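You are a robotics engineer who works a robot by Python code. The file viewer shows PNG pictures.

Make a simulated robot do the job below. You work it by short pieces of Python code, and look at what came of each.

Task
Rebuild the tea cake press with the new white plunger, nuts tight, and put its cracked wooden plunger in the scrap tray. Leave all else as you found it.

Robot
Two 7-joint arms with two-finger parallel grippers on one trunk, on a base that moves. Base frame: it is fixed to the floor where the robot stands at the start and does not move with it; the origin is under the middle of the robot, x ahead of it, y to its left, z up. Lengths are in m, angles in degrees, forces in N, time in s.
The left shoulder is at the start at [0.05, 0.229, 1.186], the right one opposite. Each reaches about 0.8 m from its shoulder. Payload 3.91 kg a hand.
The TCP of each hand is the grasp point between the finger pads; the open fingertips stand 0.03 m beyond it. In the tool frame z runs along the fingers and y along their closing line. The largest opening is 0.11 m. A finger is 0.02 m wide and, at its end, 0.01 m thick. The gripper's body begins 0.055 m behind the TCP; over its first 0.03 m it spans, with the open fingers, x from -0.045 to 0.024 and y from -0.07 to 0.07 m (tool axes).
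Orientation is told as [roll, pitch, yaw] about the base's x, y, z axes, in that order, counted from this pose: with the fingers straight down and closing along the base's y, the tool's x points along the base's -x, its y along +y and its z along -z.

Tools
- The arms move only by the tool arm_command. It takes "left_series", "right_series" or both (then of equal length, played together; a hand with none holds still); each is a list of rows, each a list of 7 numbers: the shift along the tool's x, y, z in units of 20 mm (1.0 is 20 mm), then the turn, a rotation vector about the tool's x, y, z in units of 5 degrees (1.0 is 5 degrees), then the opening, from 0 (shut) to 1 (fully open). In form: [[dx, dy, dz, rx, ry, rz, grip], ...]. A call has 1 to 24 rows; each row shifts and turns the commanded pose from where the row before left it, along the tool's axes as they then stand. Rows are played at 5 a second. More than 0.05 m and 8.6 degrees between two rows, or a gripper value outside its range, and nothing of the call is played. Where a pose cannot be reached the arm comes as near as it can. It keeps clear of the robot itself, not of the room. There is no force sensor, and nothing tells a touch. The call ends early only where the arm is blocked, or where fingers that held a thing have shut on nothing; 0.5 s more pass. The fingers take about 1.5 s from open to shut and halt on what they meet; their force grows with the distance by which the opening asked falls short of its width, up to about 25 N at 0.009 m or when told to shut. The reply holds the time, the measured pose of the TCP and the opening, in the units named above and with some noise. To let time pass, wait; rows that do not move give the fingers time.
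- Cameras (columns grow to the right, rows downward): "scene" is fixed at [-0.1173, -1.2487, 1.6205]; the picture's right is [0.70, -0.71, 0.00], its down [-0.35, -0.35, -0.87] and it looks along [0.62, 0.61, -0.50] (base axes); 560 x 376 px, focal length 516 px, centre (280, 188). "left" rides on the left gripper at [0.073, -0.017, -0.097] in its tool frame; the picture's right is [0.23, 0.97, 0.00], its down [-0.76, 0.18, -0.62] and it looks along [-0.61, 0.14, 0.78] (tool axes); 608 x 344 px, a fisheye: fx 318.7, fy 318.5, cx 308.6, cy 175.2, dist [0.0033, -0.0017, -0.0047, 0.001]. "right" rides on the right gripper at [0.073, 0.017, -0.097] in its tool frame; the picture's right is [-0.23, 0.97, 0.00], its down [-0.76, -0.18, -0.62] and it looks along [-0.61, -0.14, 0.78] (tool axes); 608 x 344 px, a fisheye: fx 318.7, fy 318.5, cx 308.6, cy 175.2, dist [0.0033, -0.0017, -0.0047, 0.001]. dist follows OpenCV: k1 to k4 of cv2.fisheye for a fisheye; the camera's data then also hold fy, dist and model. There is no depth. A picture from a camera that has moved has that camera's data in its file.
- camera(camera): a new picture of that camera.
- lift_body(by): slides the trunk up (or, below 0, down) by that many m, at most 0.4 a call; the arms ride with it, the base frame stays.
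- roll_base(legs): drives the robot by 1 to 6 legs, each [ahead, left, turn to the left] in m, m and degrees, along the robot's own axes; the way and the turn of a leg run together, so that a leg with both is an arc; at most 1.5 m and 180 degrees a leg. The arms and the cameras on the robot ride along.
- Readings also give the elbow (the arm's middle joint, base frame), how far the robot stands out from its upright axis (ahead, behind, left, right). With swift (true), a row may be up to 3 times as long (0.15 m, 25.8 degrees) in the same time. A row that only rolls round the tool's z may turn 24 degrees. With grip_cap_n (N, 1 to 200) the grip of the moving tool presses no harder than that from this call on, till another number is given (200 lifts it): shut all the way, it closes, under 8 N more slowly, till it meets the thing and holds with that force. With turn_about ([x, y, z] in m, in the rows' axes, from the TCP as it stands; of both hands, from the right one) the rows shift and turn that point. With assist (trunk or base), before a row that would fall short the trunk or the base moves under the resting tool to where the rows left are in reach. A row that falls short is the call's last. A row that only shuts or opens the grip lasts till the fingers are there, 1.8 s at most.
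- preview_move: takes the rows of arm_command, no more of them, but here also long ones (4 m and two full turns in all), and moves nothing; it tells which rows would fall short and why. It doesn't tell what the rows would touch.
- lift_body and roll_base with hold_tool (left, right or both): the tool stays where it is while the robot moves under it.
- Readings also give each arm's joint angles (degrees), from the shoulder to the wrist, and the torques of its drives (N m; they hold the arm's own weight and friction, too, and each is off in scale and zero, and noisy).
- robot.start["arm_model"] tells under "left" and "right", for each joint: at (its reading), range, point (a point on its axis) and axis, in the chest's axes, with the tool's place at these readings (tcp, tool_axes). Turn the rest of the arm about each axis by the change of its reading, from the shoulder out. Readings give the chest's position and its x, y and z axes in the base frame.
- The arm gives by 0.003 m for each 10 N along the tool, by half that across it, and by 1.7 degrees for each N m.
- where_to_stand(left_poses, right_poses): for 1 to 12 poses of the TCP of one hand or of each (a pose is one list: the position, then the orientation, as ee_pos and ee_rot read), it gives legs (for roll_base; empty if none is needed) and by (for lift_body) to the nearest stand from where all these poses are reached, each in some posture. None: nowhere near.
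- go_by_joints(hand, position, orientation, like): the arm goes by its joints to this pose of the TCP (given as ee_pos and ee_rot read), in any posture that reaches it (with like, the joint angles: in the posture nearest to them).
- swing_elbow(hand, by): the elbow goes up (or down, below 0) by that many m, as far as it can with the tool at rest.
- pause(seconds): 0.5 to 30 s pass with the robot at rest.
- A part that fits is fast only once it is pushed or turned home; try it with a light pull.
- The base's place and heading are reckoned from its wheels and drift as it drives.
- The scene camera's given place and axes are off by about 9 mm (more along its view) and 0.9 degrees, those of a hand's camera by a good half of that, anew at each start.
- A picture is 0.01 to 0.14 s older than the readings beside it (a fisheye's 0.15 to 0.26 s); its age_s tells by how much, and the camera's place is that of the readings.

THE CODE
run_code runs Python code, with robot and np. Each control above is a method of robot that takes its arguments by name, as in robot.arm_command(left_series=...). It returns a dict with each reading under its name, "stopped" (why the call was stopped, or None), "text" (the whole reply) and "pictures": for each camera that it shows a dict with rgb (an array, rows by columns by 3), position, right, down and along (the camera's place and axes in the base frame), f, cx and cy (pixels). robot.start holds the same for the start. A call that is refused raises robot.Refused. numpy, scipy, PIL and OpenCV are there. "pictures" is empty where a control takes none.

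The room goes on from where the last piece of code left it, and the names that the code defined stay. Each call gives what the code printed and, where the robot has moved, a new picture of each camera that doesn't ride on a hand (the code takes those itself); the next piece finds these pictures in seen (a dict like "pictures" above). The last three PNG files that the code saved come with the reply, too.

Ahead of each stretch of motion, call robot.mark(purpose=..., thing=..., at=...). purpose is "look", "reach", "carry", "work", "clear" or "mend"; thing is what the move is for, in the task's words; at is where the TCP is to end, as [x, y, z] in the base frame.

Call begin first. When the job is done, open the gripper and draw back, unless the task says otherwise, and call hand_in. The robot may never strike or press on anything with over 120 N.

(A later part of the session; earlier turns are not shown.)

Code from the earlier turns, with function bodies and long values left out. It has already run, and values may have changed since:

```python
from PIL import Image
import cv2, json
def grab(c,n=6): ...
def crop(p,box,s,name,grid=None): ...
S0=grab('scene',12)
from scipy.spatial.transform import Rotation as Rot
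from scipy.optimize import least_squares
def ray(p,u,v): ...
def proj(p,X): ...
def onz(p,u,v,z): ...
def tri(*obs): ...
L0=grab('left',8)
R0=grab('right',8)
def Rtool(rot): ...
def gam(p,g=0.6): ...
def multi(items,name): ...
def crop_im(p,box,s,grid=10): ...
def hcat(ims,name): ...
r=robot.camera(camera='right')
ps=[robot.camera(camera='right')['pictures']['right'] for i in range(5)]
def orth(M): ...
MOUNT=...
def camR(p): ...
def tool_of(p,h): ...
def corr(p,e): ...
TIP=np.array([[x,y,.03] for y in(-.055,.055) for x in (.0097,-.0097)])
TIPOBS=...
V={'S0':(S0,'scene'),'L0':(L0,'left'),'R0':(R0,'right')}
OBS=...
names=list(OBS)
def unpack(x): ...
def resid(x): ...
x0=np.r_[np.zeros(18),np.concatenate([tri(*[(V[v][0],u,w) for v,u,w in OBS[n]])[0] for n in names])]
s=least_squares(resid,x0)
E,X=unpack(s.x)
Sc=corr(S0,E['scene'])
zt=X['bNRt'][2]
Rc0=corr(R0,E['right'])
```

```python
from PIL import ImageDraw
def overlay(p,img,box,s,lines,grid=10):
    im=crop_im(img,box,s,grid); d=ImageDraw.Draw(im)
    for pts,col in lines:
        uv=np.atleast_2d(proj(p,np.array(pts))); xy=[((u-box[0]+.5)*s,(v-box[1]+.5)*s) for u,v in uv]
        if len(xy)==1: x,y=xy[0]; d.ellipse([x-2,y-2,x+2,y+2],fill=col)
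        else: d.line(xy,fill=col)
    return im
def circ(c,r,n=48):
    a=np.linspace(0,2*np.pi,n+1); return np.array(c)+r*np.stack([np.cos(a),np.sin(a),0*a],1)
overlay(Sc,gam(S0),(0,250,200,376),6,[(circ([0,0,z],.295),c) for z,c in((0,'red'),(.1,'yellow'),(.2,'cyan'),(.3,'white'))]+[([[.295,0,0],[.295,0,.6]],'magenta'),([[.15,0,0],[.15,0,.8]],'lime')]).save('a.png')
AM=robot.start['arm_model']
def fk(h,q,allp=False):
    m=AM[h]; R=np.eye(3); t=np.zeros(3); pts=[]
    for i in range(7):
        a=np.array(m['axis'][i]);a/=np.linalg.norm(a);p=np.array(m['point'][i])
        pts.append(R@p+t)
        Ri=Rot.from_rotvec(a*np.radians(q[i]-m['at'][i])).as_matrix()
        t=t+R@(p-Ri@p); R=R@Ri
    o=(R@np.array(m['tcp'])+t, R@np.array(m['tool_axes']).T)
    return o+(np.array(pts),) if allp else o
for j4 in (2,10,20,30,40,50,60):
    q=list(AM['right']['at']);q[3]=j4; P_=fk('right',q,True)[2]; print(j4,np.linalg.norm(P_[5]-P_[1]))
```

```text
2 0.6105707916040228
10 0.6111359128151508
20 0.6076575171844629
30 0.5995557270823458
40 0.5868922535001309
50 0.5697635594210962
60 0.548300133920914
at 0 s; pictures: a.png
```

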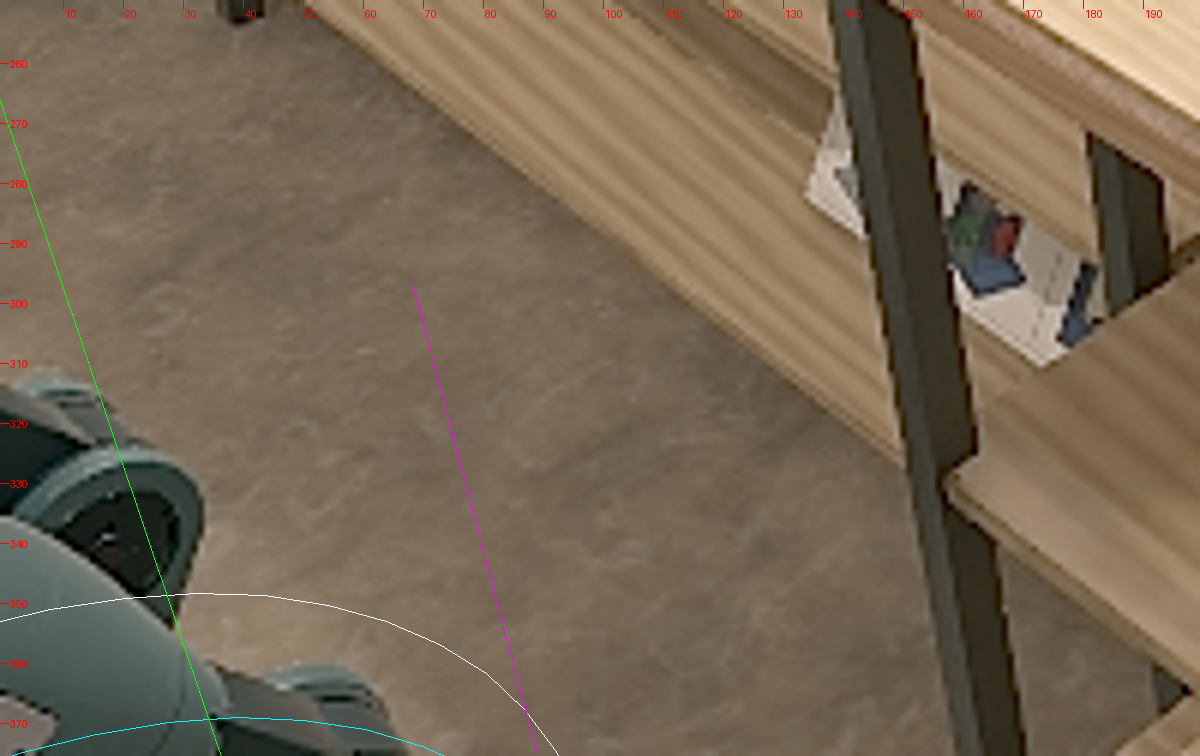

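```python
robot.mark(purpose='reach',thing='tea cake press',at=[0.484,-0.465,1.105])
r=robot.roll_base(legs=[[0.14,-0.13,3]])
print(r['text'])
ST=dict(robot.start); ST.update(r)
R1=grab('right',6);L1=grab('left',6)
print(tool_of(R1,'right'),tool_of(L1,'left'))
crop_im(R1,(0,0,608,344),2,50).save('a.png');crop_im(L1,(0,0,608,344),2,50).save('b.png')
```

```text
time: 2.1
left_ee_pos: [0.5565, -0.1392, 1.0925]
left_ee_rot: [-0.1, 0.0, 3.0]
left_gripper_width: 0.11
left_joint angles: [95.4, 7.6, -78.8, 89.3, 95.3, -102.0, 82.8]
left_joint torques: [13.21, 1.68, 7.09, -1.22, 0.06, 0.02, 0.15]
left_elbow: [0.4807, 0.1462, 1.217]
right_ee_pos: [0.482, -0.461, 1.1053]
right_ee_rot: [0.1, 0.0, 3.2]
right_gripper_width: 0.1101
right_joint angles: [-9.0, 102.9, 25.2, 124.3, -70.5, 95.6, -140.8]
right_joint torques: [6.25, 8.23, 5.08, -1.8, -0.03, 0.0, -0.02]
right_elbow: [0.2465, -0.6435, 1.2585]
trunk travel left (down, up): [-0.406, 0.097]
robot x, y, heading: [0.1397, -0.1238, 2.9]
stands out: [0.46, 0.295, 0.307, 0.599]
chest position: [0.1402, -0.1231, 1.1864]
chest axes: [[0.9985, 0.0541, -0.0003], [-0.0541, 0.9985, 0.0002], [0.0004, -0.0001, 1.0]]
(array([ 0.4817, -0.4595,  1.1049]), array([[-0.9986, -0.0534, -0.0015],
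       [-0.0534,  0.9986,  0.    ],
       [ 0.0015,  0.0001, -1.    ]])) (array([ 0.5572, -0.1384,  1.0943]), array([[-0.9985, -0.0545, -0.0003],
       [-0.0545,  0.9985,  0.0008],
       [ 0.0003,  0.0009, -1.    ]]))
at 2 s; pictures: scene, a.png, b.png
```

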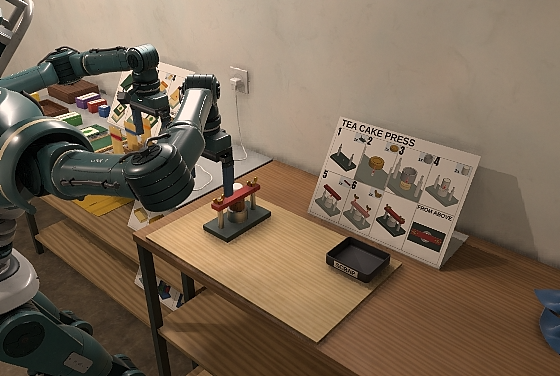

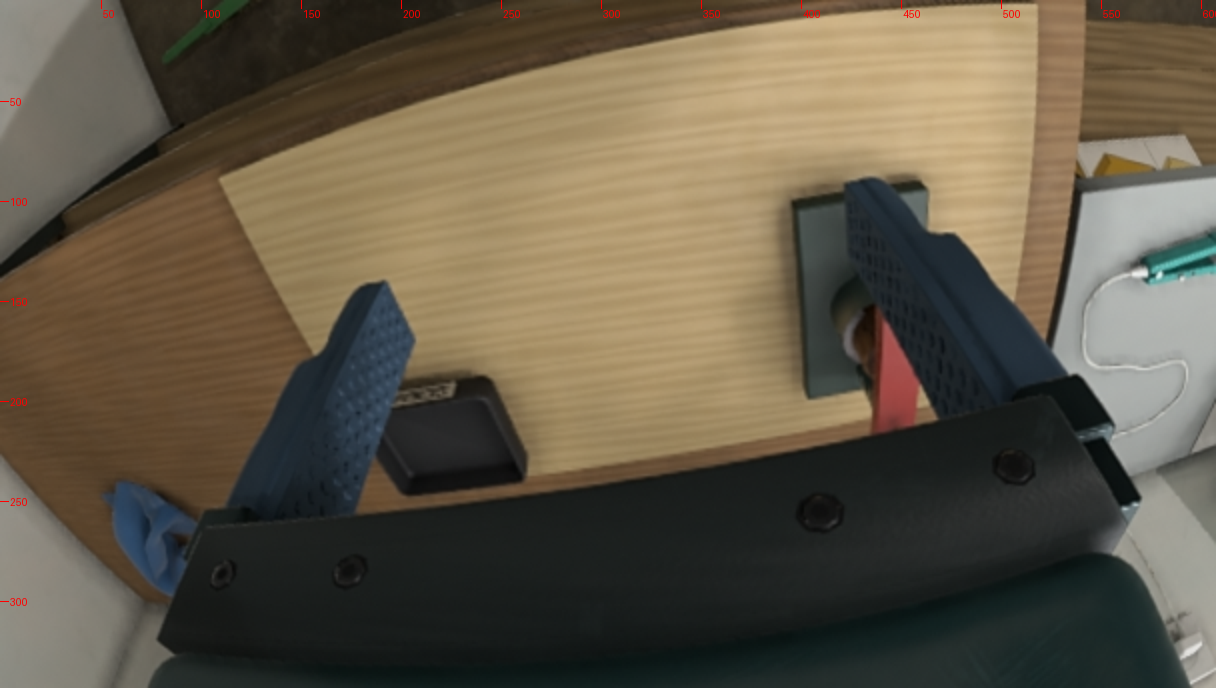

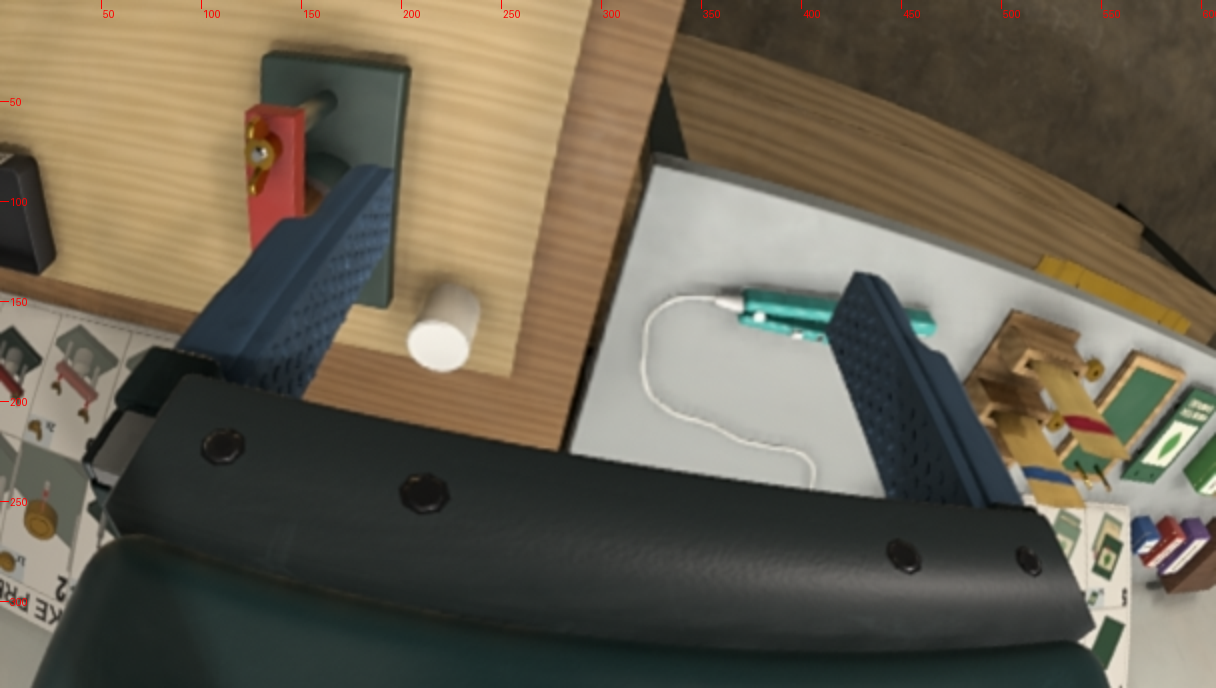

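```python
S1=grab('scene',8)
crop_im(L1,(110,15,265,195),6.5).save('a.png')
crop_im(R1,(380,80,480,220),7).save('b.png')
# the card, rectified
src=np.float32([[340.3,116],[480.5,155.5],[439.3,268.8],[307,212.3]]);dst=np.float32([[0,0],[1300,0],[1300,900],[0,900]])
Image.fromarray(cv2.warpPerspective(gam(S0,.75),cv2.getPerspectiveTransform(src,dst),(1300,900),flags=cv2.INTER_CUBIC)).save('c.png')
```

```text
at 2 s; pictures: a.png, b.png, c.png
```

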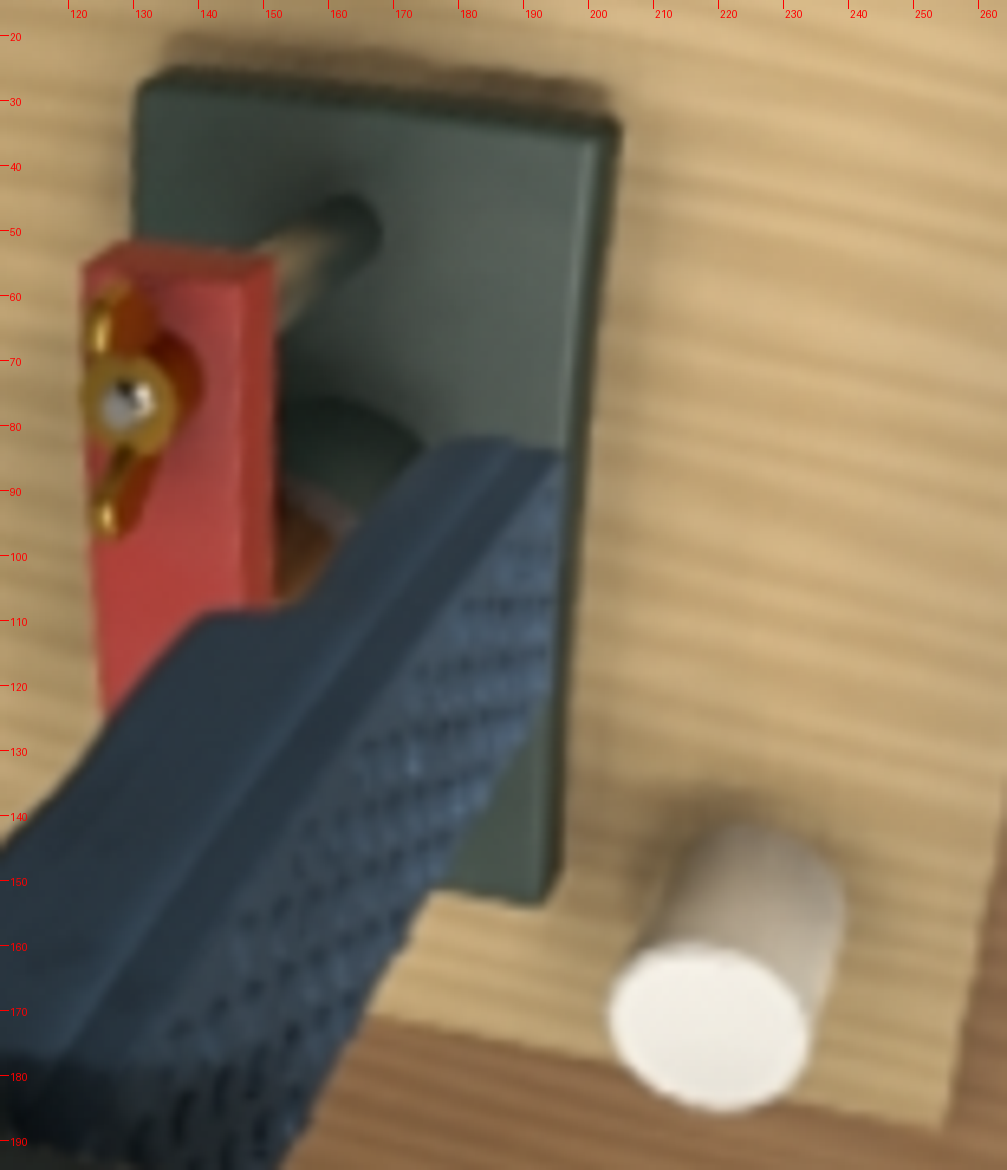

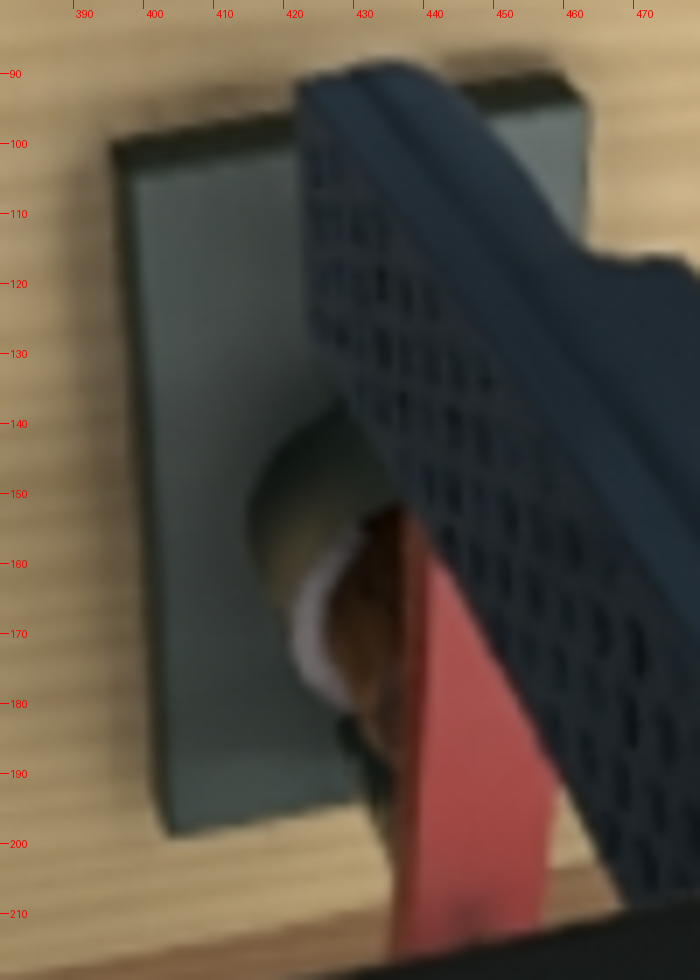

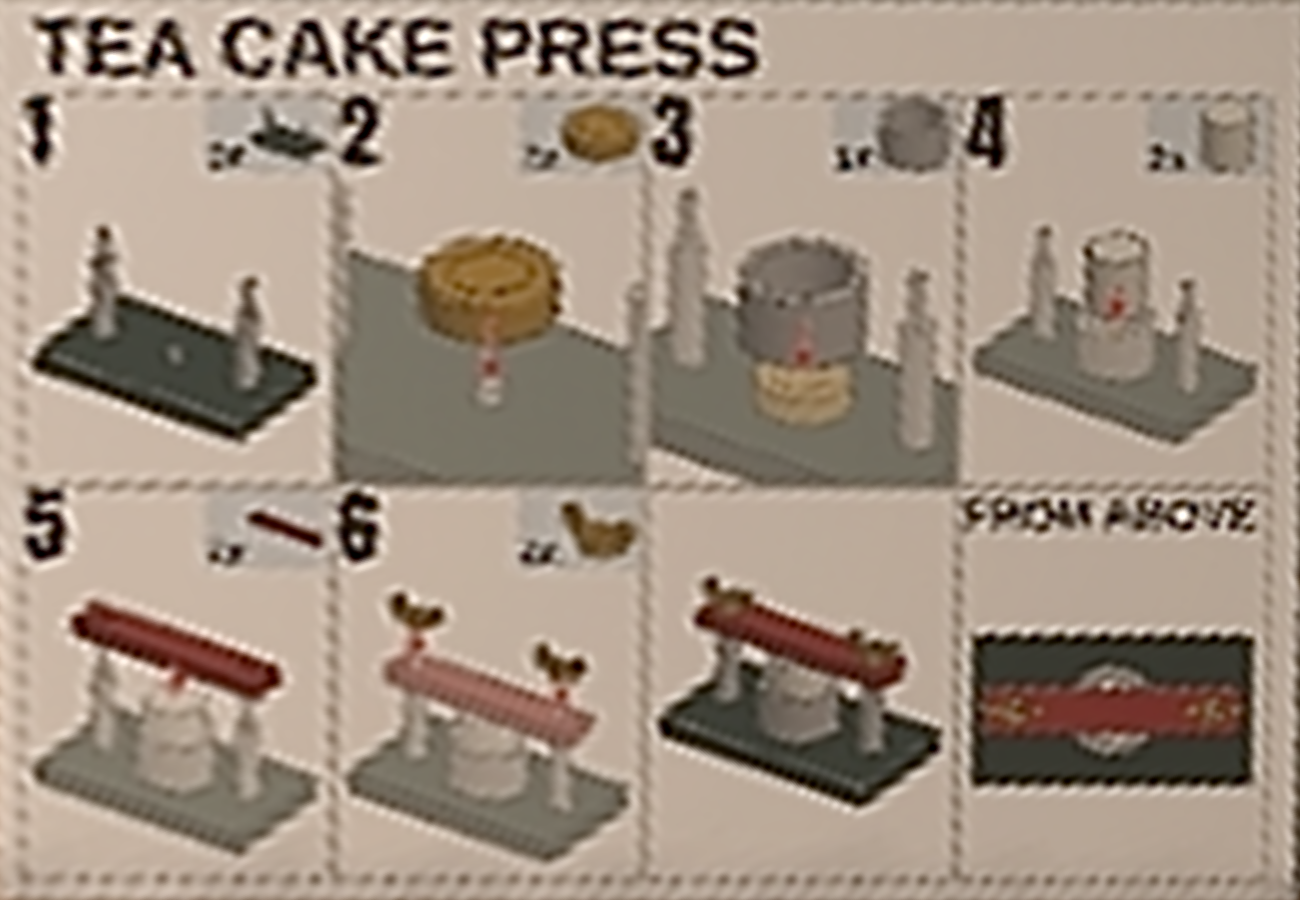

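```python
from scipy.spatial.transform import Slerp
CMD={'left':[np.array([0.5568,-0.139,1.093]),Rtool([0,0,3.07]),1.0],'right':[np.array([0.482,-0.4606,1.1052]),Rtool([0,0,3.07]),1.0]}
def rot_of(R): return Rot.from_matrix(R@np.diag([-1,1,-1.])).as_euler('xyz',degrees=True)
def rows_from(h,poses):
    p,R,g=CMD[h]; rows=[]
    for p2,R2,g2 in poses:
        rows.append([float(v) for v in np.r_[R.T@(p2-p)/.02,Rot.from_matrix(R.T@R2).as_rotvec(degrees=True)/5,g2]]); p,R=p2,R2
    return rows
def seg(a,pos=None,rot=None,w=None,n=None,step=.04,dstep=8.3):
    p,R,g=a; p2=p if pos is None else np.array(pos,float); R2=R if rot is None else (Rtool(rot) if np.ndim(rot)==1 else rot); g2=g if w is None else w/.11
    rv=Rot.from_matrix(R.T@R2).as_rotvec()
    if n is None: n=int(max(1,np.ceil(np.linalg.norm(p2-p)/step),np.ceil(np.degrees(np.linalg.norm(rv))/dstep)))
    return [(p+(p2-p)*t,R@Rot.from_rotvec(rv*t).as_matrix(),g+(g2-g)*t) for t in np.arange(1,n+1)/n]
def path(h,*wps):
    a=CMD[h]; out=[]
    for w in wps: out+=seg(a,**w); a=out[-1]
    return out
LOG=[]
def play(right=None,left=None,quiet=False,**kw):
    args={}
    for h,ps in (('right',right),('left',left)):
        if ps: args[h+'_series']=rows_from(h,ps)
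    r=robot.arm_command(**args,**kw); ST.update(r)
    for h,ps in (('right',right),('left',left)):
        if ps:
            CMD[h]=list(ps[-1]); LOG.append((h,CMD[h][0].copy(),CMD[h][1].copy(),{k:v for k,v in r.items() if k!='pictures'}))
            if not quiet: print(h,'t',r['time'],'pos',r[h+'_ee_pos'],'rot',r[h+'_ee_rot'],'err mm',np.round((r[h+'_ee_pos']-CMD[h][0])*1e3,1),'w',r[h+'_gripper_width'],'\n   q',r[h+'_joint angles'],'tau',r[h+'_joint torques'])
    if r['stopped']: print('STOPPED',r['stopped'],r['text'])
    return r
def prev(right=None,left=None):
    args={h+'_series':rows_from(h,ps) for h,ps in (('right',right),('left',left)) if ps}
    return robot.preview_move(**args)['text']
pr=path('right',dict(pos=[0.61,-0.315,1.035],rot=[0,0,-92],w=.09,n=12))
pl=path('left',dict(pos=[0.565,-0.085,1.02],rot=[0,-20,-32],n=6),dict(pos=[0.59,-0.125,0.935],rot=[0,-40,-68],n=6))
print(prev(pr,pl))
test=path('right',dict(pos=[0.61,-0.315,1.035],rot=[0,0,-92],n=2),dict(pos=[0.635,-0.305,.99],rot=[0,0,-177],n=2),dict(pos=[0.635,-0.305,.937],n=1),dict(rot=[0,0,-90],n=2),dict(rot=[0,0,3],n=9))
print(prev(test,[pl[5],pl[-1]]+[pl[-1]]*(len(test)-2)))
```

```text
every row is in reach
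every row is in reach
at 2 s; pictures: scene
```

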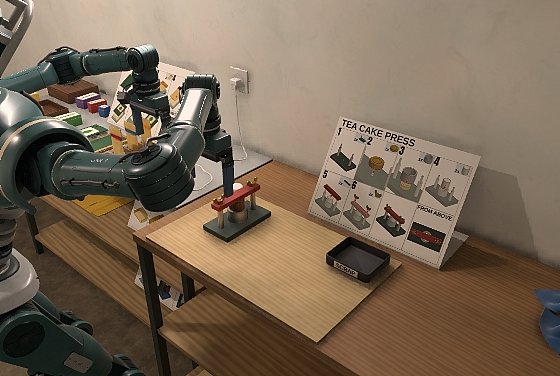

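```python
robot.mark(purpose='reach',thing='near nut',at=[0.635,-0.305,0.937])
r=play(pr,pl)
def snap(h,n=6):
    p=grab(h,n)
    if h!='scene':
        p['cmd']=(CMD[h][0].copy(),CMD[h][1].copy()); p['meas']=(np.array(ST[h+'_ee_pos']),Rtool(ST[h+'_ee_rot'])); p['w']=ST[h+'_gripper_width']; p['h']=h
    return p
R2=snap('right');L2=snap('left')
for p,h in((R2,'right'),(L2,'left')):
    t,Rm=tool_of(p,h); print(t,rot_of(Rm),p['age_s'])
crop_im(R2,(0,0,608,344),2,50).save('a.png');crop_im(L2,(0,0,608,344),2,50).save('b.png')
```

```text
right t 4.9 pos [0.6098, -0.3152, 1.0357] rot [-0.2, 0.0, -92.0] err mm [-0.2 -0.2  0.7] w 0.0897 
   q [-50.8, 142.0, 44.0, 102.9, -62.6, 67.1, -38.2] tau [12.48, 1.89, 4.92, -2.6, -0.11, -0.11, -0.04]
left t 4.9 pos [0.5889, -0.1248, 0.9351] rot [0.4, -40.0, -68.1] err mm [-1.1  0.2  0.1] w 0.11 
   q [72.5, 31.4, -88.7, 106.0, 69.8, -46.7, 5.4] tau [12.45, 0.35, 6.94, 1.41, -0.08, 0.52, 0.17]
[ 0.6091 -0.3144  1.035 ] [ -0.2377   0.0558 -91.9855] 0.164
[ 0.5889 -0.1244  0.9359] [  0.0354 -39.9698 -67.961 ] 0.248
at 5 s; pictures: scene, a.png, b.png
```

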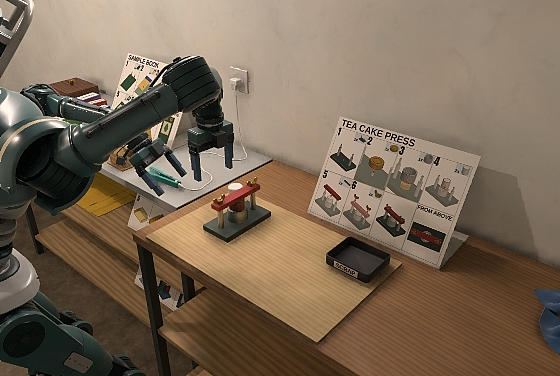

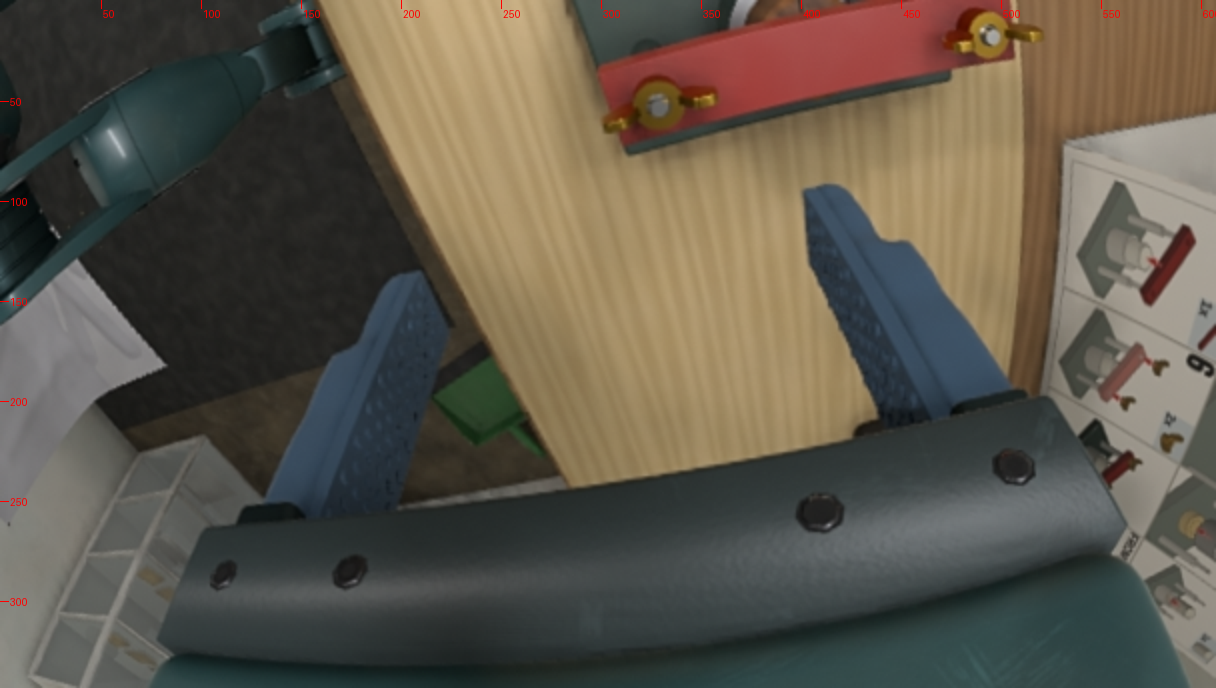

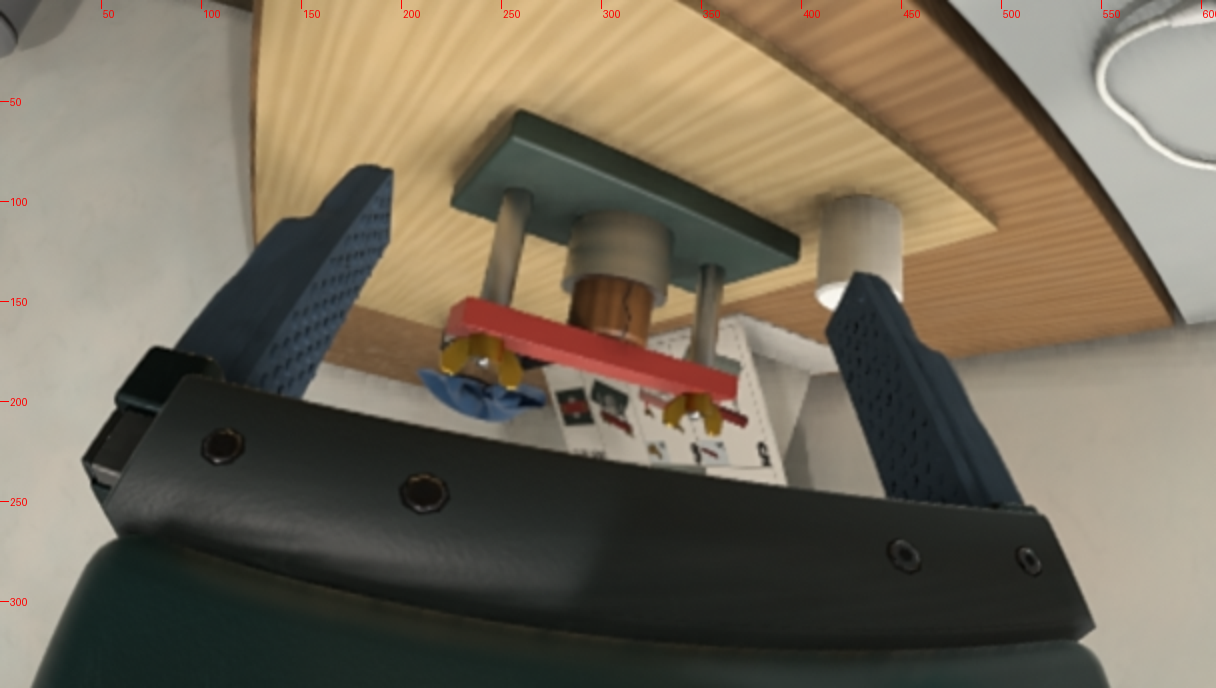

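```python
def chest(): return np.array([0.1402,-0.1231,1.186]),Rot.from_euler('z',3.07,degrees=True).as_matrix()
def fkw(h,q):
    c,Rc=chest(); p,R,pts=fk(h,q,True); return c+Rc@p,Rc@R,c+pts@Rc.T
def ik(h,pos,R,q0,ez=None):
    rg=np.array(AM[h]['range'])
    def f(q):
        p,Rr,pts=fkw(h,q)
        return np.r_[(p-pos)*1e3,Rot.from_matrix(R.T@orth(Rr)).as_rotvec(degrees=True)*5,(q-q0)*.002,0 if ez is None else (pts[3][2]-ez)*30]
    s=least_squares(f,np.clip(q0,rg[:,0]+1,rg[:,1]-1),bounds=(rg[:,0],rg[:,1])); return s.x,np.linalg.norm(s.fun[:6]),fkw(h,s.x)[2][3]
print(ST['right_elbow'],ST['chest position'])
q=np.array(ST['right_joint angles']);print(fkw('right',q)[0])
for pos in ([0.635,-0.305,1.0],[0.635,-0.305,.937],[0.763,-0.298,.937],[0.768,-0.2175,.88]):
    for ez in (1.05,1.12,1.2,1.3):
        s=ik('right',np.array(pos),Rtool([0,0,-177]),np.array([80,35,-80,80,-90,90,40.]),ez); print(pos,ez,np.round(s[0]),round(s[1],1),s[2])
print(prev(path('right',dict(pos=[0.635,-0.305,1.0],rot=[0,0,-177],n=2),dict(pos=[0.763,-0.298,.97],n=4))))
for ez in (1.12,1.2,1.3):
    q2=ik('right',np.array([0.635,-0.305,1.01]),Rtool([0,0,-177]),np.array([80,35,-80,80,-90,90,40.]),ez)[0]
    print(ez,[np.round(fkw('right',q+(q2-q)*t)[0],2) for t in np.linspace(0,1,7)])
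crop_im(R2,(285,0,535,90),5).save('a.png');crop_im(L2,(210,45,460,225),5).save('b.png')
```

```text
[0.4185, -0.5171, 1.3335] [0.1401, -0.1233, 1.1864]
[ 0.6098 -0.3153  1.0357]
[0.635, -0.305, 1.0] 1.05 [  61.   36.  -48.   97. -113.  115.   47.] 0.0 [ 0.4449 -0.5048  1.0703]
[0.635, -0.305, 1.0] 1.12 [  72.   42.  -65.   97. -102.  104.   51.] 0.0 [ 0.4469 -0.5289  1.1201]
[0.635, -0.305, 1.0] 1.2 [ 94.  45. -94.  97. -88.  88.  52.] 0.0 [ 0.4473 -0.5396  1.2   ]
[0.635, -0.305, 1.0] 1.3 [ 119.   37. -130.   97.  -68.   67.   48.] 0.0 [ 0.4432 -0.5088  1.2998]
[0.635, -0.305, 0.937] 1.05 [  55.   37.  -52.   96. -116.  107.   46.] 0.0 [ 0.43   -0.511   1.0501]
[0.635, -0.305, 0.937] 1.12 [  73.   43.  -77.   96. -102.   92.   51.] 0.0 [ 0.442  -0.5354  1.12  ]
[0.635, -0.305, 0.937] 1.2 [  95.   43. -107.   96.  -88.   76.   52.] 0.0 [ 0.4526 -0.5326  1.1999]
[0.635, -0.305, 0.937] 1.3 [ 118.   30. -142.   96.  -64.   53.   46.] 0.0 [ 0.4607 -0.4787  1.2998]
[0.763, -0.298, 0.937] 1.05 [  61.    8.  -23.   52. -155.  108.   13.] 0.0 [ 0.4812 -0.37    1.0508]
[0.763, -0.298, 0.937] 1.12 [  76.   22.  -71.   52. -109.   93.   27.] 0.0 [ 0.4942 -0.4325  1.1201]
[0.763, -0.298, 0.937] 1.2 [  94.   21. -114.   52.  -72.   75.   27.] 0.0 [ 0.5023 -0.4288  1.1998]
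[0.763, -0.298, 0.937] 1.3 [ 105.   12. -147.   52.  -40.   63.   19.] 0.1 [ 0.5038 -0.3884  1.2498]
[0.768, -0.2175, 0.88] 1.05 [  62.   -4.  -20.   36. -164.   96.   15.] 0.0 [ 0.481  -0.306   1.0557]
[0.768, -0.2175, 0.88] 1.12 [ 77.   8. -87.  36. -99.  81.  29.] 0.0 [ 0.5058 -0.3558  1.12  ]
[0.768, -0.2175, 0.88] 1.2 [  94.   -0. -147.   36.  -37.   64.   21.] 0.0 [ 0.5116 -0.3203  1.1888]
[0.768, -0.2175, 0.88] 1.3 [  94.   -0. -147.   36.  -37.   64.   21.] 0.2 [ 0.5117 -0.3205  1.1891]
right hand would fall short: row 4, 5, 6 (row 4: joint 1, 2 at its end (1 is at the shoulder); short by 0.027 m and 0.0 degrees; another posture of the arm reaches the last pose; with assist the robot looks for a place from which the rows are in reach)
1.12 [array([ 0.61, -0.32,  1.04]), array([ 0.61, -0.48,  1.09]), array([ 0.57, -0.58,  1.07]), array([ 0.54, -0.59,  1.01]), array([ 0.57, -0.52,  0.96]), array([ 0.61, -0.41,  0.96]), array([ 0.64, -0.3 ,  1.01])]
1.2 [array([ 0.61, -0.32,  1.04]), array([ 0.61, -0.49,  1.09]), array([ 0.56, -0.58,  1.07]), array([ 0.55, -0.57,  1.  ]), array([ 0.58, -0.48,  0.96]), array([ 0.61, -0.38,  0.97]), array([ 0.64, -0.3 ,  1.01])]
1.3 [array([ 0.61, -0.32,  1.04]), array([ 0.6 , -0.5 ,  1.08]), array([ 0.56, -0.58,  1.04]), array([ 0.56, -0.52,  0.97]), array([ 0.59, -0.4 ,  0.95]), array([ 0.61, -0.3 ,  0.97]), array([ 0.64, -0.3 ,  1.01])]
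at 5 s; pictures: scene, a.png, b.png
```

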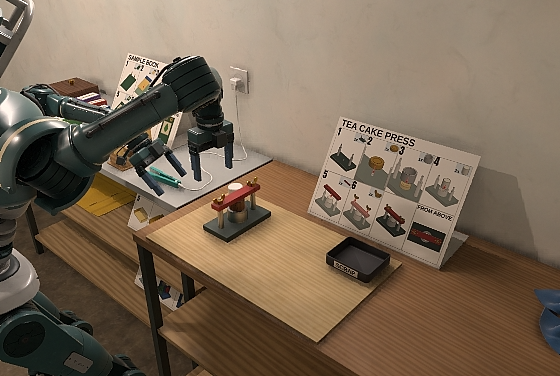

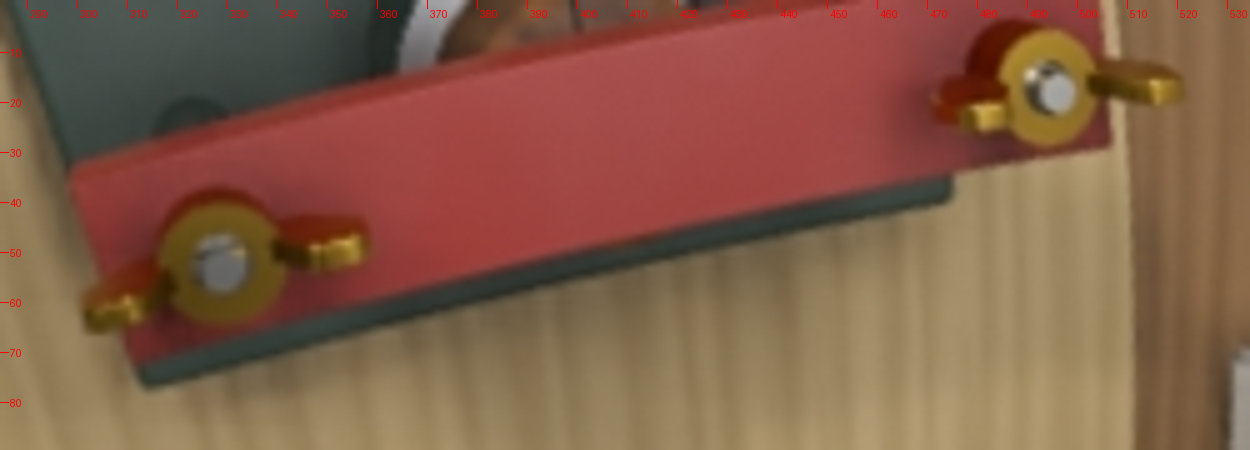

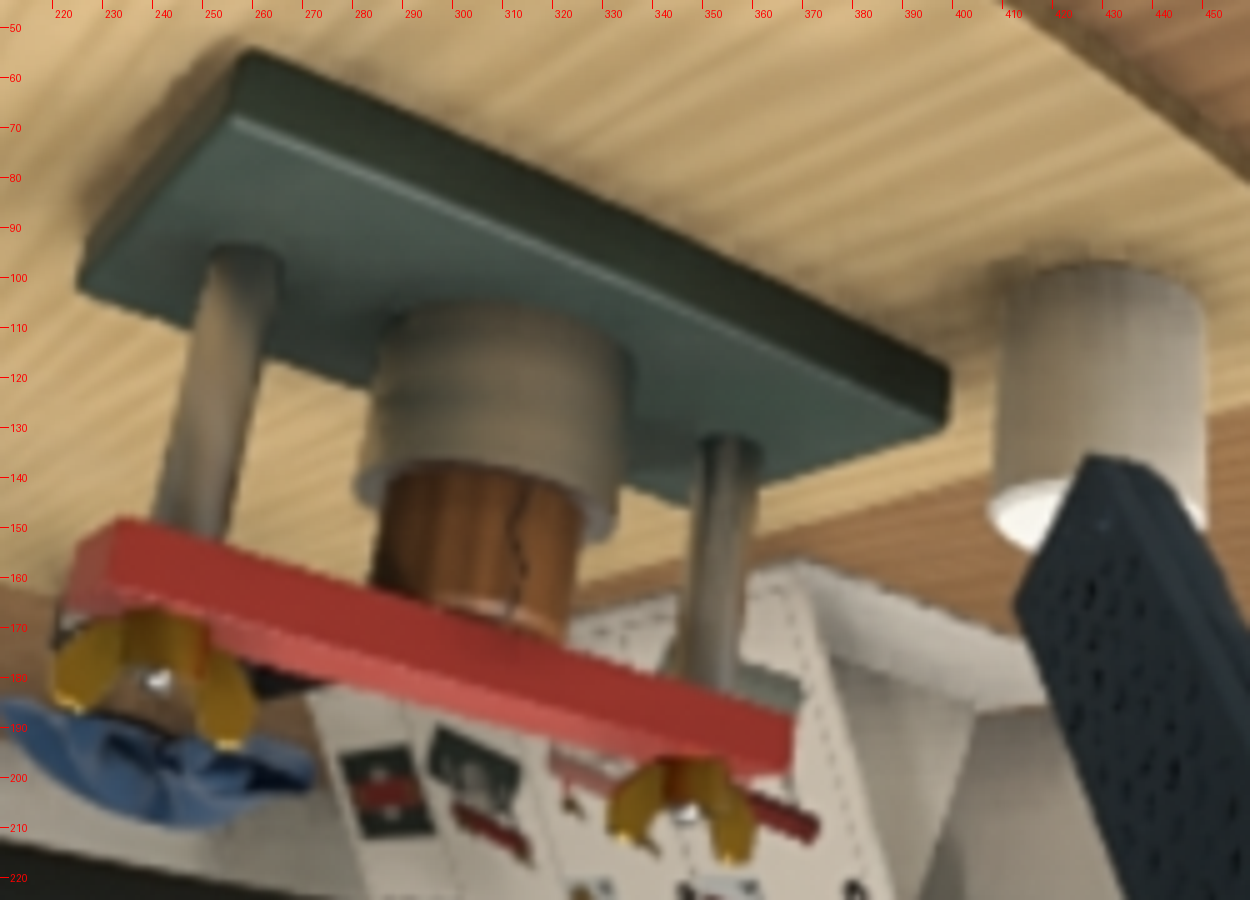

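```python
robot.mark(purpose='reach',thing='near nut',at=[0.635,-0.305,0.937])
try:
    r=robot.go_by_joints(hand='right',position=[0.645,-0.305,1.03],orientation=[0,0,-177],like=[100,44,-100,97,-85,85,52])
    print(r['text']); ST.update(r)
    CMD['right']=[np.array([0.645,-0.305,1.03]),Rtool([0,0,-177]),CMD['right'][2]]
    R3=snap('right'); t,Rm=tool_of(R3,'right'); print(t,rot_of(Rm))
    crop_im(R3,(0,0,608,344),2,50).save('a.png')
except robot.Refused as e: print(e)
```

```text
time: 10.4
left_ee_pos: [0.5888, -0.1249, 0.9354]
left_ee_rot: [0.3, -40.0, -68.0]
left_gripper_width: 0.11
left_joint angles: [72.5, 31.4, -88.5, 106.1, 69.7, -47.0, 5.6]
left_joint torques: [12.21, 0.84, 7.0, 1.09, -0.03, 0.6, 0.16]
left_elbow: [0.4339, 0.267, 1.1028]
right_ee_pos: [0.6469, -0.3047, 1.0297]
right_ee_rot: [0.1, 0.1, -177.3]
right_gripper_width: 0.0897
right_joint angles: [99.4, 43.2, -96.9, 93.8, -83.2, 89.2, 50.6]
right_joint torques: [13.52, -0.79, 6.01, -0.46, -0.14, -0.03, 0.05]
right_elbow: [0.4488, -0.5355, 1.222]
trunk travel left (down, up): [-0.406, 0.097]
robot x, y, heading: [0.14, -0.1241, 2.9]
stands out: [0.595, 0.295, 0.43, 0.492]
chest position: [0.1402, -0.1233, 1.1859]
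chest axes: [[0.9985, 0.0541, 0.0001], [-0.0541, 0.9985, 0.0], [-0.0001, 0.0, 1.0]]
[ 0.6445 -0.3043  1.0314] [  -0.0263   -0.0458 -177.3475]
at 10 s; pictures: scene, a.png
```

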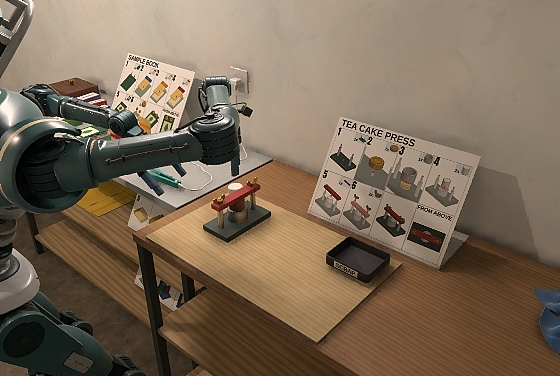

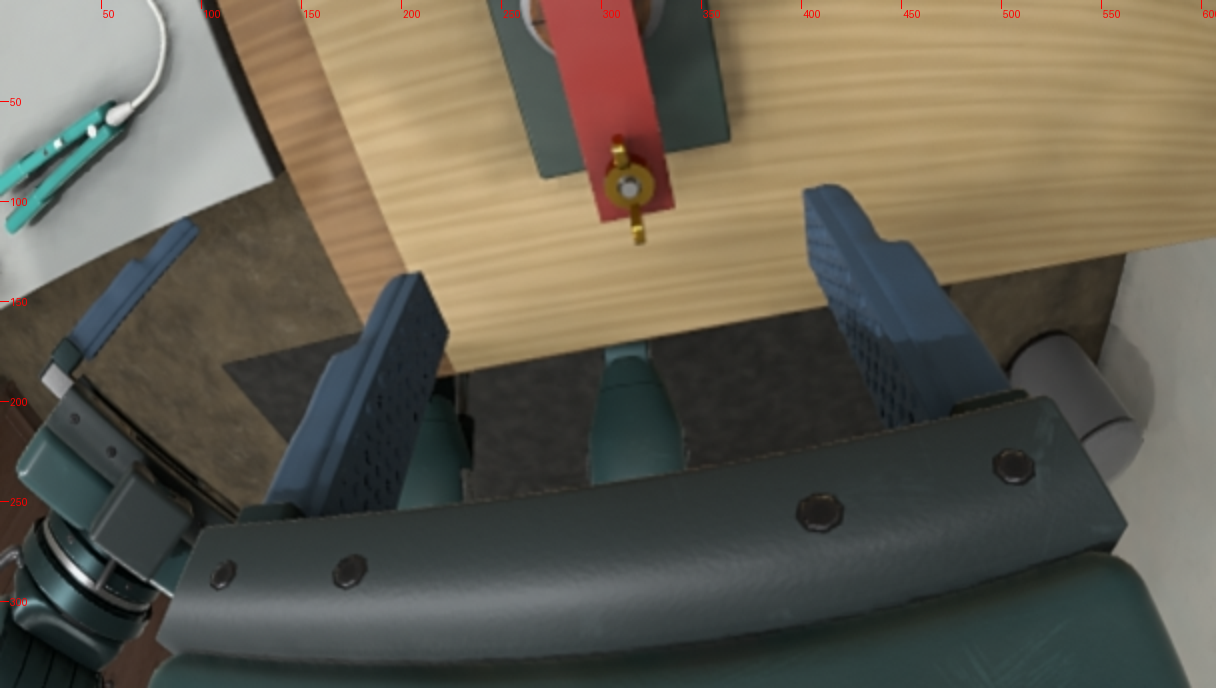

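```python
from scipy.ndimage import map_coordinates, gaussian_filter
def Rz(a): return Rot.from_euler('z',a,degrees=True).as_matrix()
def base_pose(p):
    h=p['h']; t,Rm=tool_of(p,h)
    pos=(t+p['meas'][0])/2
    R=Rot.from_matrix([Rm,p['meas'][1]]).mean().as_matrix()
    return pos,R
def cam_from(p,E,d=np.zeros(6)):
    if 'bp' not in p: p['bp']=base_pose(p)
    pos,R=p['bp']; pos=pos+d[:3]; R=Rot.from_rotvec(d[3:]).as_matrix()@R
    return cam_at(p,pos,R,E)
def cam_at(p,pos,R,E):
    t,M=MOUNT[p['h']]; e=E[p['h']]
    q={k:p[k] for k in('f','fy','cx','cy','dist','model')}
    q['position']=pos+R@(t+M@e[:3]); q['right'],q['down'],q['along']=(R@M@Rot.from_rotvec(e[3:]).as_matrix()).T; q['tool']=(pos,R)
    return q
# primitives: ('box',centre,R,half) / ('cyl',bottom centre,R,(r,h))
def samples(prim,cpos):
    k,c,R,s=prim; P=[];T=[]
    if k=='box':
        for ax in range(3):
            n=prim_n(ax,prim); t=(np.arange(n)+.5)/n*1.8-.9
            o=[a for a in range(3) if a!=ax]
            for s1 in(-1,1):
                for s2 in(-1,1):
                    X=np.zeros((n,3));X[:,ax]=t*s[ax];X[:,o[0]]=s1*s[o[0]];X[:,o[1]]=s2*s[o[1]]
                    P.append(X);T.append(np.tile(np.eye(3)[ax],(n,1)))
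    else:
        r,h=s; n=28; a=np.arange(n)/n*2*np.pi
        for z in ((0,h) if k=='cyl' else (0,)):
            P.append(np.stack([r*np.cos(a),r*np.sin(a),z+0*a],1));T.append(np.stack([-np.sin(a),np.cos(a),0*a],1))
        if k=='cyl':
            cl=R.T@(cpos-c); a0=np.arctan2(cl[1],cl[0]); da=np.arccos(min(1,r/np.hypot(cl[0],cl[1])))
            for sg in(-1,1):
                z=(np.arange(7)+.5)/7*h; aa=a0+sg*da
                P.append(np.stack([r*np.cos(aa)+0*z,r*np.sin(aa)+0*z,z],1));T.append(np.tile([0,0,1.],(7,1)))
    return np.concatenate(P)@R.T+c,np.concatenate(T)@R.T
def prim_n(ax,prim): return (18,8,2)[ax]
def inside(prim,X,m):
    k,c,R,s=prim; L=(X-c)@R
    if k=='box': return (np.abs(L)<np.array(s)+m).all(-1)
    if k=='circ': return np.zeros(X.shape[:-1],bool)
    return (np.hypot(L[...,0],L[...,1])<s[0]+m)&(L[...,2]>-m)&(L[...,2]<s[1]+m)
def grip_prims(pos,R,w):
    o=[('box',pos+R@[-.0105,0,-.085],R,(.037,.075,.031))]
    for sg in(-1,1):
        o.append(('box',pos+R@[0,sg*(w/2+.006),-.012],R,(.0115,.007,.0435)))
        o.append(('box',pos+R@[0,sg*(w/2+.009),-.025],R,(.0115,.010,.034)))
    return o
def visible(P,cpos,own,others,m=.0004):
    d=cpos-P; L=np.linalg.norm(d,axis=1,keepdims=True); d=d/L
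    t=np.r_[np.arange(.0007,.02,.0007),np.arange(.02,.45,.002)]
    X=P[:,None]+d[:,None]*np.minimum(t[None,:,None],L[:,None]-.012)
    ok=~inside(own,X,-.00015).any(1)
    for o in others: ok&=~inside(o,X[:,4:],m).any(1)
    return ok
def measure(p,cam,P,T,rng):
    if 'f32' not in p: p['f32']=gaussian_filter(255*(p['rgb']/255.)**1.0,(.4,.4,0))
    uv=np.atleast_2d(proj(cam,P)); t=np.atleast_2d(proj(cam,P+T*1e-4))-uv; t/=np.linalg.norm(t,axis=1,keepdims=True)+1e-12; n=np.stack([-t[:,1],t[:,0]],1)
    s=np.arange(-rng-.75,rng+.76,.25); prof=0
    for a in(-1,0,1):
        Q=uv[:,None]+n[:,None]*s[None,:,None]+a*t[:,None]
        prof=prof+np.stack([map_coordinates(p['f32'][...,c],[Q[...,1],Q[...,0]],order=1,mode='nearest') for c in range(3)],-1)/3
    g=np.linalg.norm(prof[:,6:]-prof[:,:-6],axis=-1); s=s[3:-3]
    i=np.argmax(g*np.exp(-.5*(s/(rng*1.0))**2)[None]*np.pad((g[:,1:-1]>=g[:,2:])&(g[:,1:-1]>=g[:,:-2]),((0,0),(1,1))),1)
    ar=np.arange(len(P)); ok=(i>0)&(i<len(s)-1)&(g[ar,i]>9)&(uv[:,0]>3)&(uv[:,0]<604)&(uv[:,1]>3)&(uv[:,1]<340)
    i=np.clip(i,1,len(s)-2); den=g[ar,i-1]-2*g[ar,i]+g[ar,i+1]
    off=s[i]+.25*np.clip(.5*(g[ar,i-1]-g[ar,i+1])/np.where(np.abs(den)<1e-9,-1e-9,den),-1,1)
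    return uv+n*off[:,None],n,ok,np.minimum(1,g[ar,i]/30)
def press_prims(m,has=('bar','n1','n2','old','white')):
    c=np.array([m['x'],m['y'],m['z']]);R=Rz(m['yaw']);W=lambda *v:c+R@np.array(v)
    o={'base':('box',W(0,0,-m['bH']/2),R,(m['bL']/2,m['bW']/2,m['bH']/2)),
       'p1':('cyl',W(-m['ps'],0,0),R,(m['pr'],m['ph'])),'p2':('cyl',W(m['ps'],0,0),R,(m['pr'],m['ph'])),
       'sleeve':('cyl',W(0,0,0),R,(m['sr'],m['sh']))}
    if 'bar' in has: o['bar']=('box',W(0,0,m['ph']+m['rH']/2),R,(m['rL']/2,m['rW']/2,m['rH']/2))
    if 'old' in has: o['old']=('cyl',W(0,0,m['sh']),R,(m['r'],m['oh']-m['sh']))
    for k,sg in(('n1',-1),('n2',1)):
        if k in has:
            o[k]=('cyl',W(sg*m['ps'],0,m['ph']+m['rH']),R,(m['hr'],m['hh']))
            for s2 in(-1,1): o['_'+k+str(s2)]=('box',W(sg*m['ps']+s2*.014,0,m['ph']+m['rH']+.012),R,(.007,.003,.011))
    if 'white' in has: o['white']=('cyl',np.array([m['wx'],m['wy'],m['z']-m['bH']]),R,(m['r'],m['wh']))
    return o
for p,h,t in((R1,'right',[0.482,-0.461,1.1053]),(L1,'left',[0.5565,-0.1392,1.0925])):
    p.update(h=h,meas=(np.array(t),Rtool([0,0,3.07])),w=.11)
C={k:cam_from(p,E) for k,p in dict(R1=R1,R2=R2,R3=R3,L1=L1,L2=L2).items()}
print('stud1',tri((C['R2'],328.9,53.1),(C['R3'],314.5,94.3),(C['L2'],241.1,182.5),(C['L1'],127.7,77.7)))
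print('stud2',tri((C['R2'],495.9,18.3),(C['L2'],346.7,208.5)))
print('bNR',tri((C['R2'],313.1,77.1),(C['L2'],224.7,102.1),(C['R3'],365,69.5),(C['R1'],398.5,104.5)))
print('bNL',tri((C['L2'],256.1,68.5),(C['R3'],270,89),(C['L1'],200.5,36)))
print('barNL',tri((C['R2'],298.3,35.3),(C['L2'],231.1,161.5),(C['R3'],300,110.5)))
print('white',tri((C['L1'],218.5,172),(Sc,234.8,185.8)))
```

```text
stud1 (array([ 0.6271, -0.3068,  0.9205]), [array([0.3, 0.4]), array([-0.1,  1.7]), array([3.4, 0.7]), array([-0.6, -2.4])])
stud2 (array([ 0.75  , -0.3016,  0.9228]), [array([-2.2,  1.5]), array([1.7, 0.8])])
bNR (array([ 0.604, -0.357,  0.827]), [array([-0.4,  1.4]), array([ 2.6, -0.9]), array([0.6, 2.1]), array([0.3, 0.3])])
bNL (array([ 0.6019, -0.2599,  0.8289]), [array([3., 1.]), array([0.6, 0.8]), array([ 0.2, -1.5])])
barNL (array([ 0.6084, -0.2931,  0.9055]), [array([-0.7,  1.2]), array([ 2.9, -0.5]), array([0.6, 2.2])])
white (array([ 0.7779, -0.2056,  0.8556]), [array([-0.1,  0.3]), array([-0.1,  0.1])])
at 10 s; pictures: none, as the robot has not moved
```

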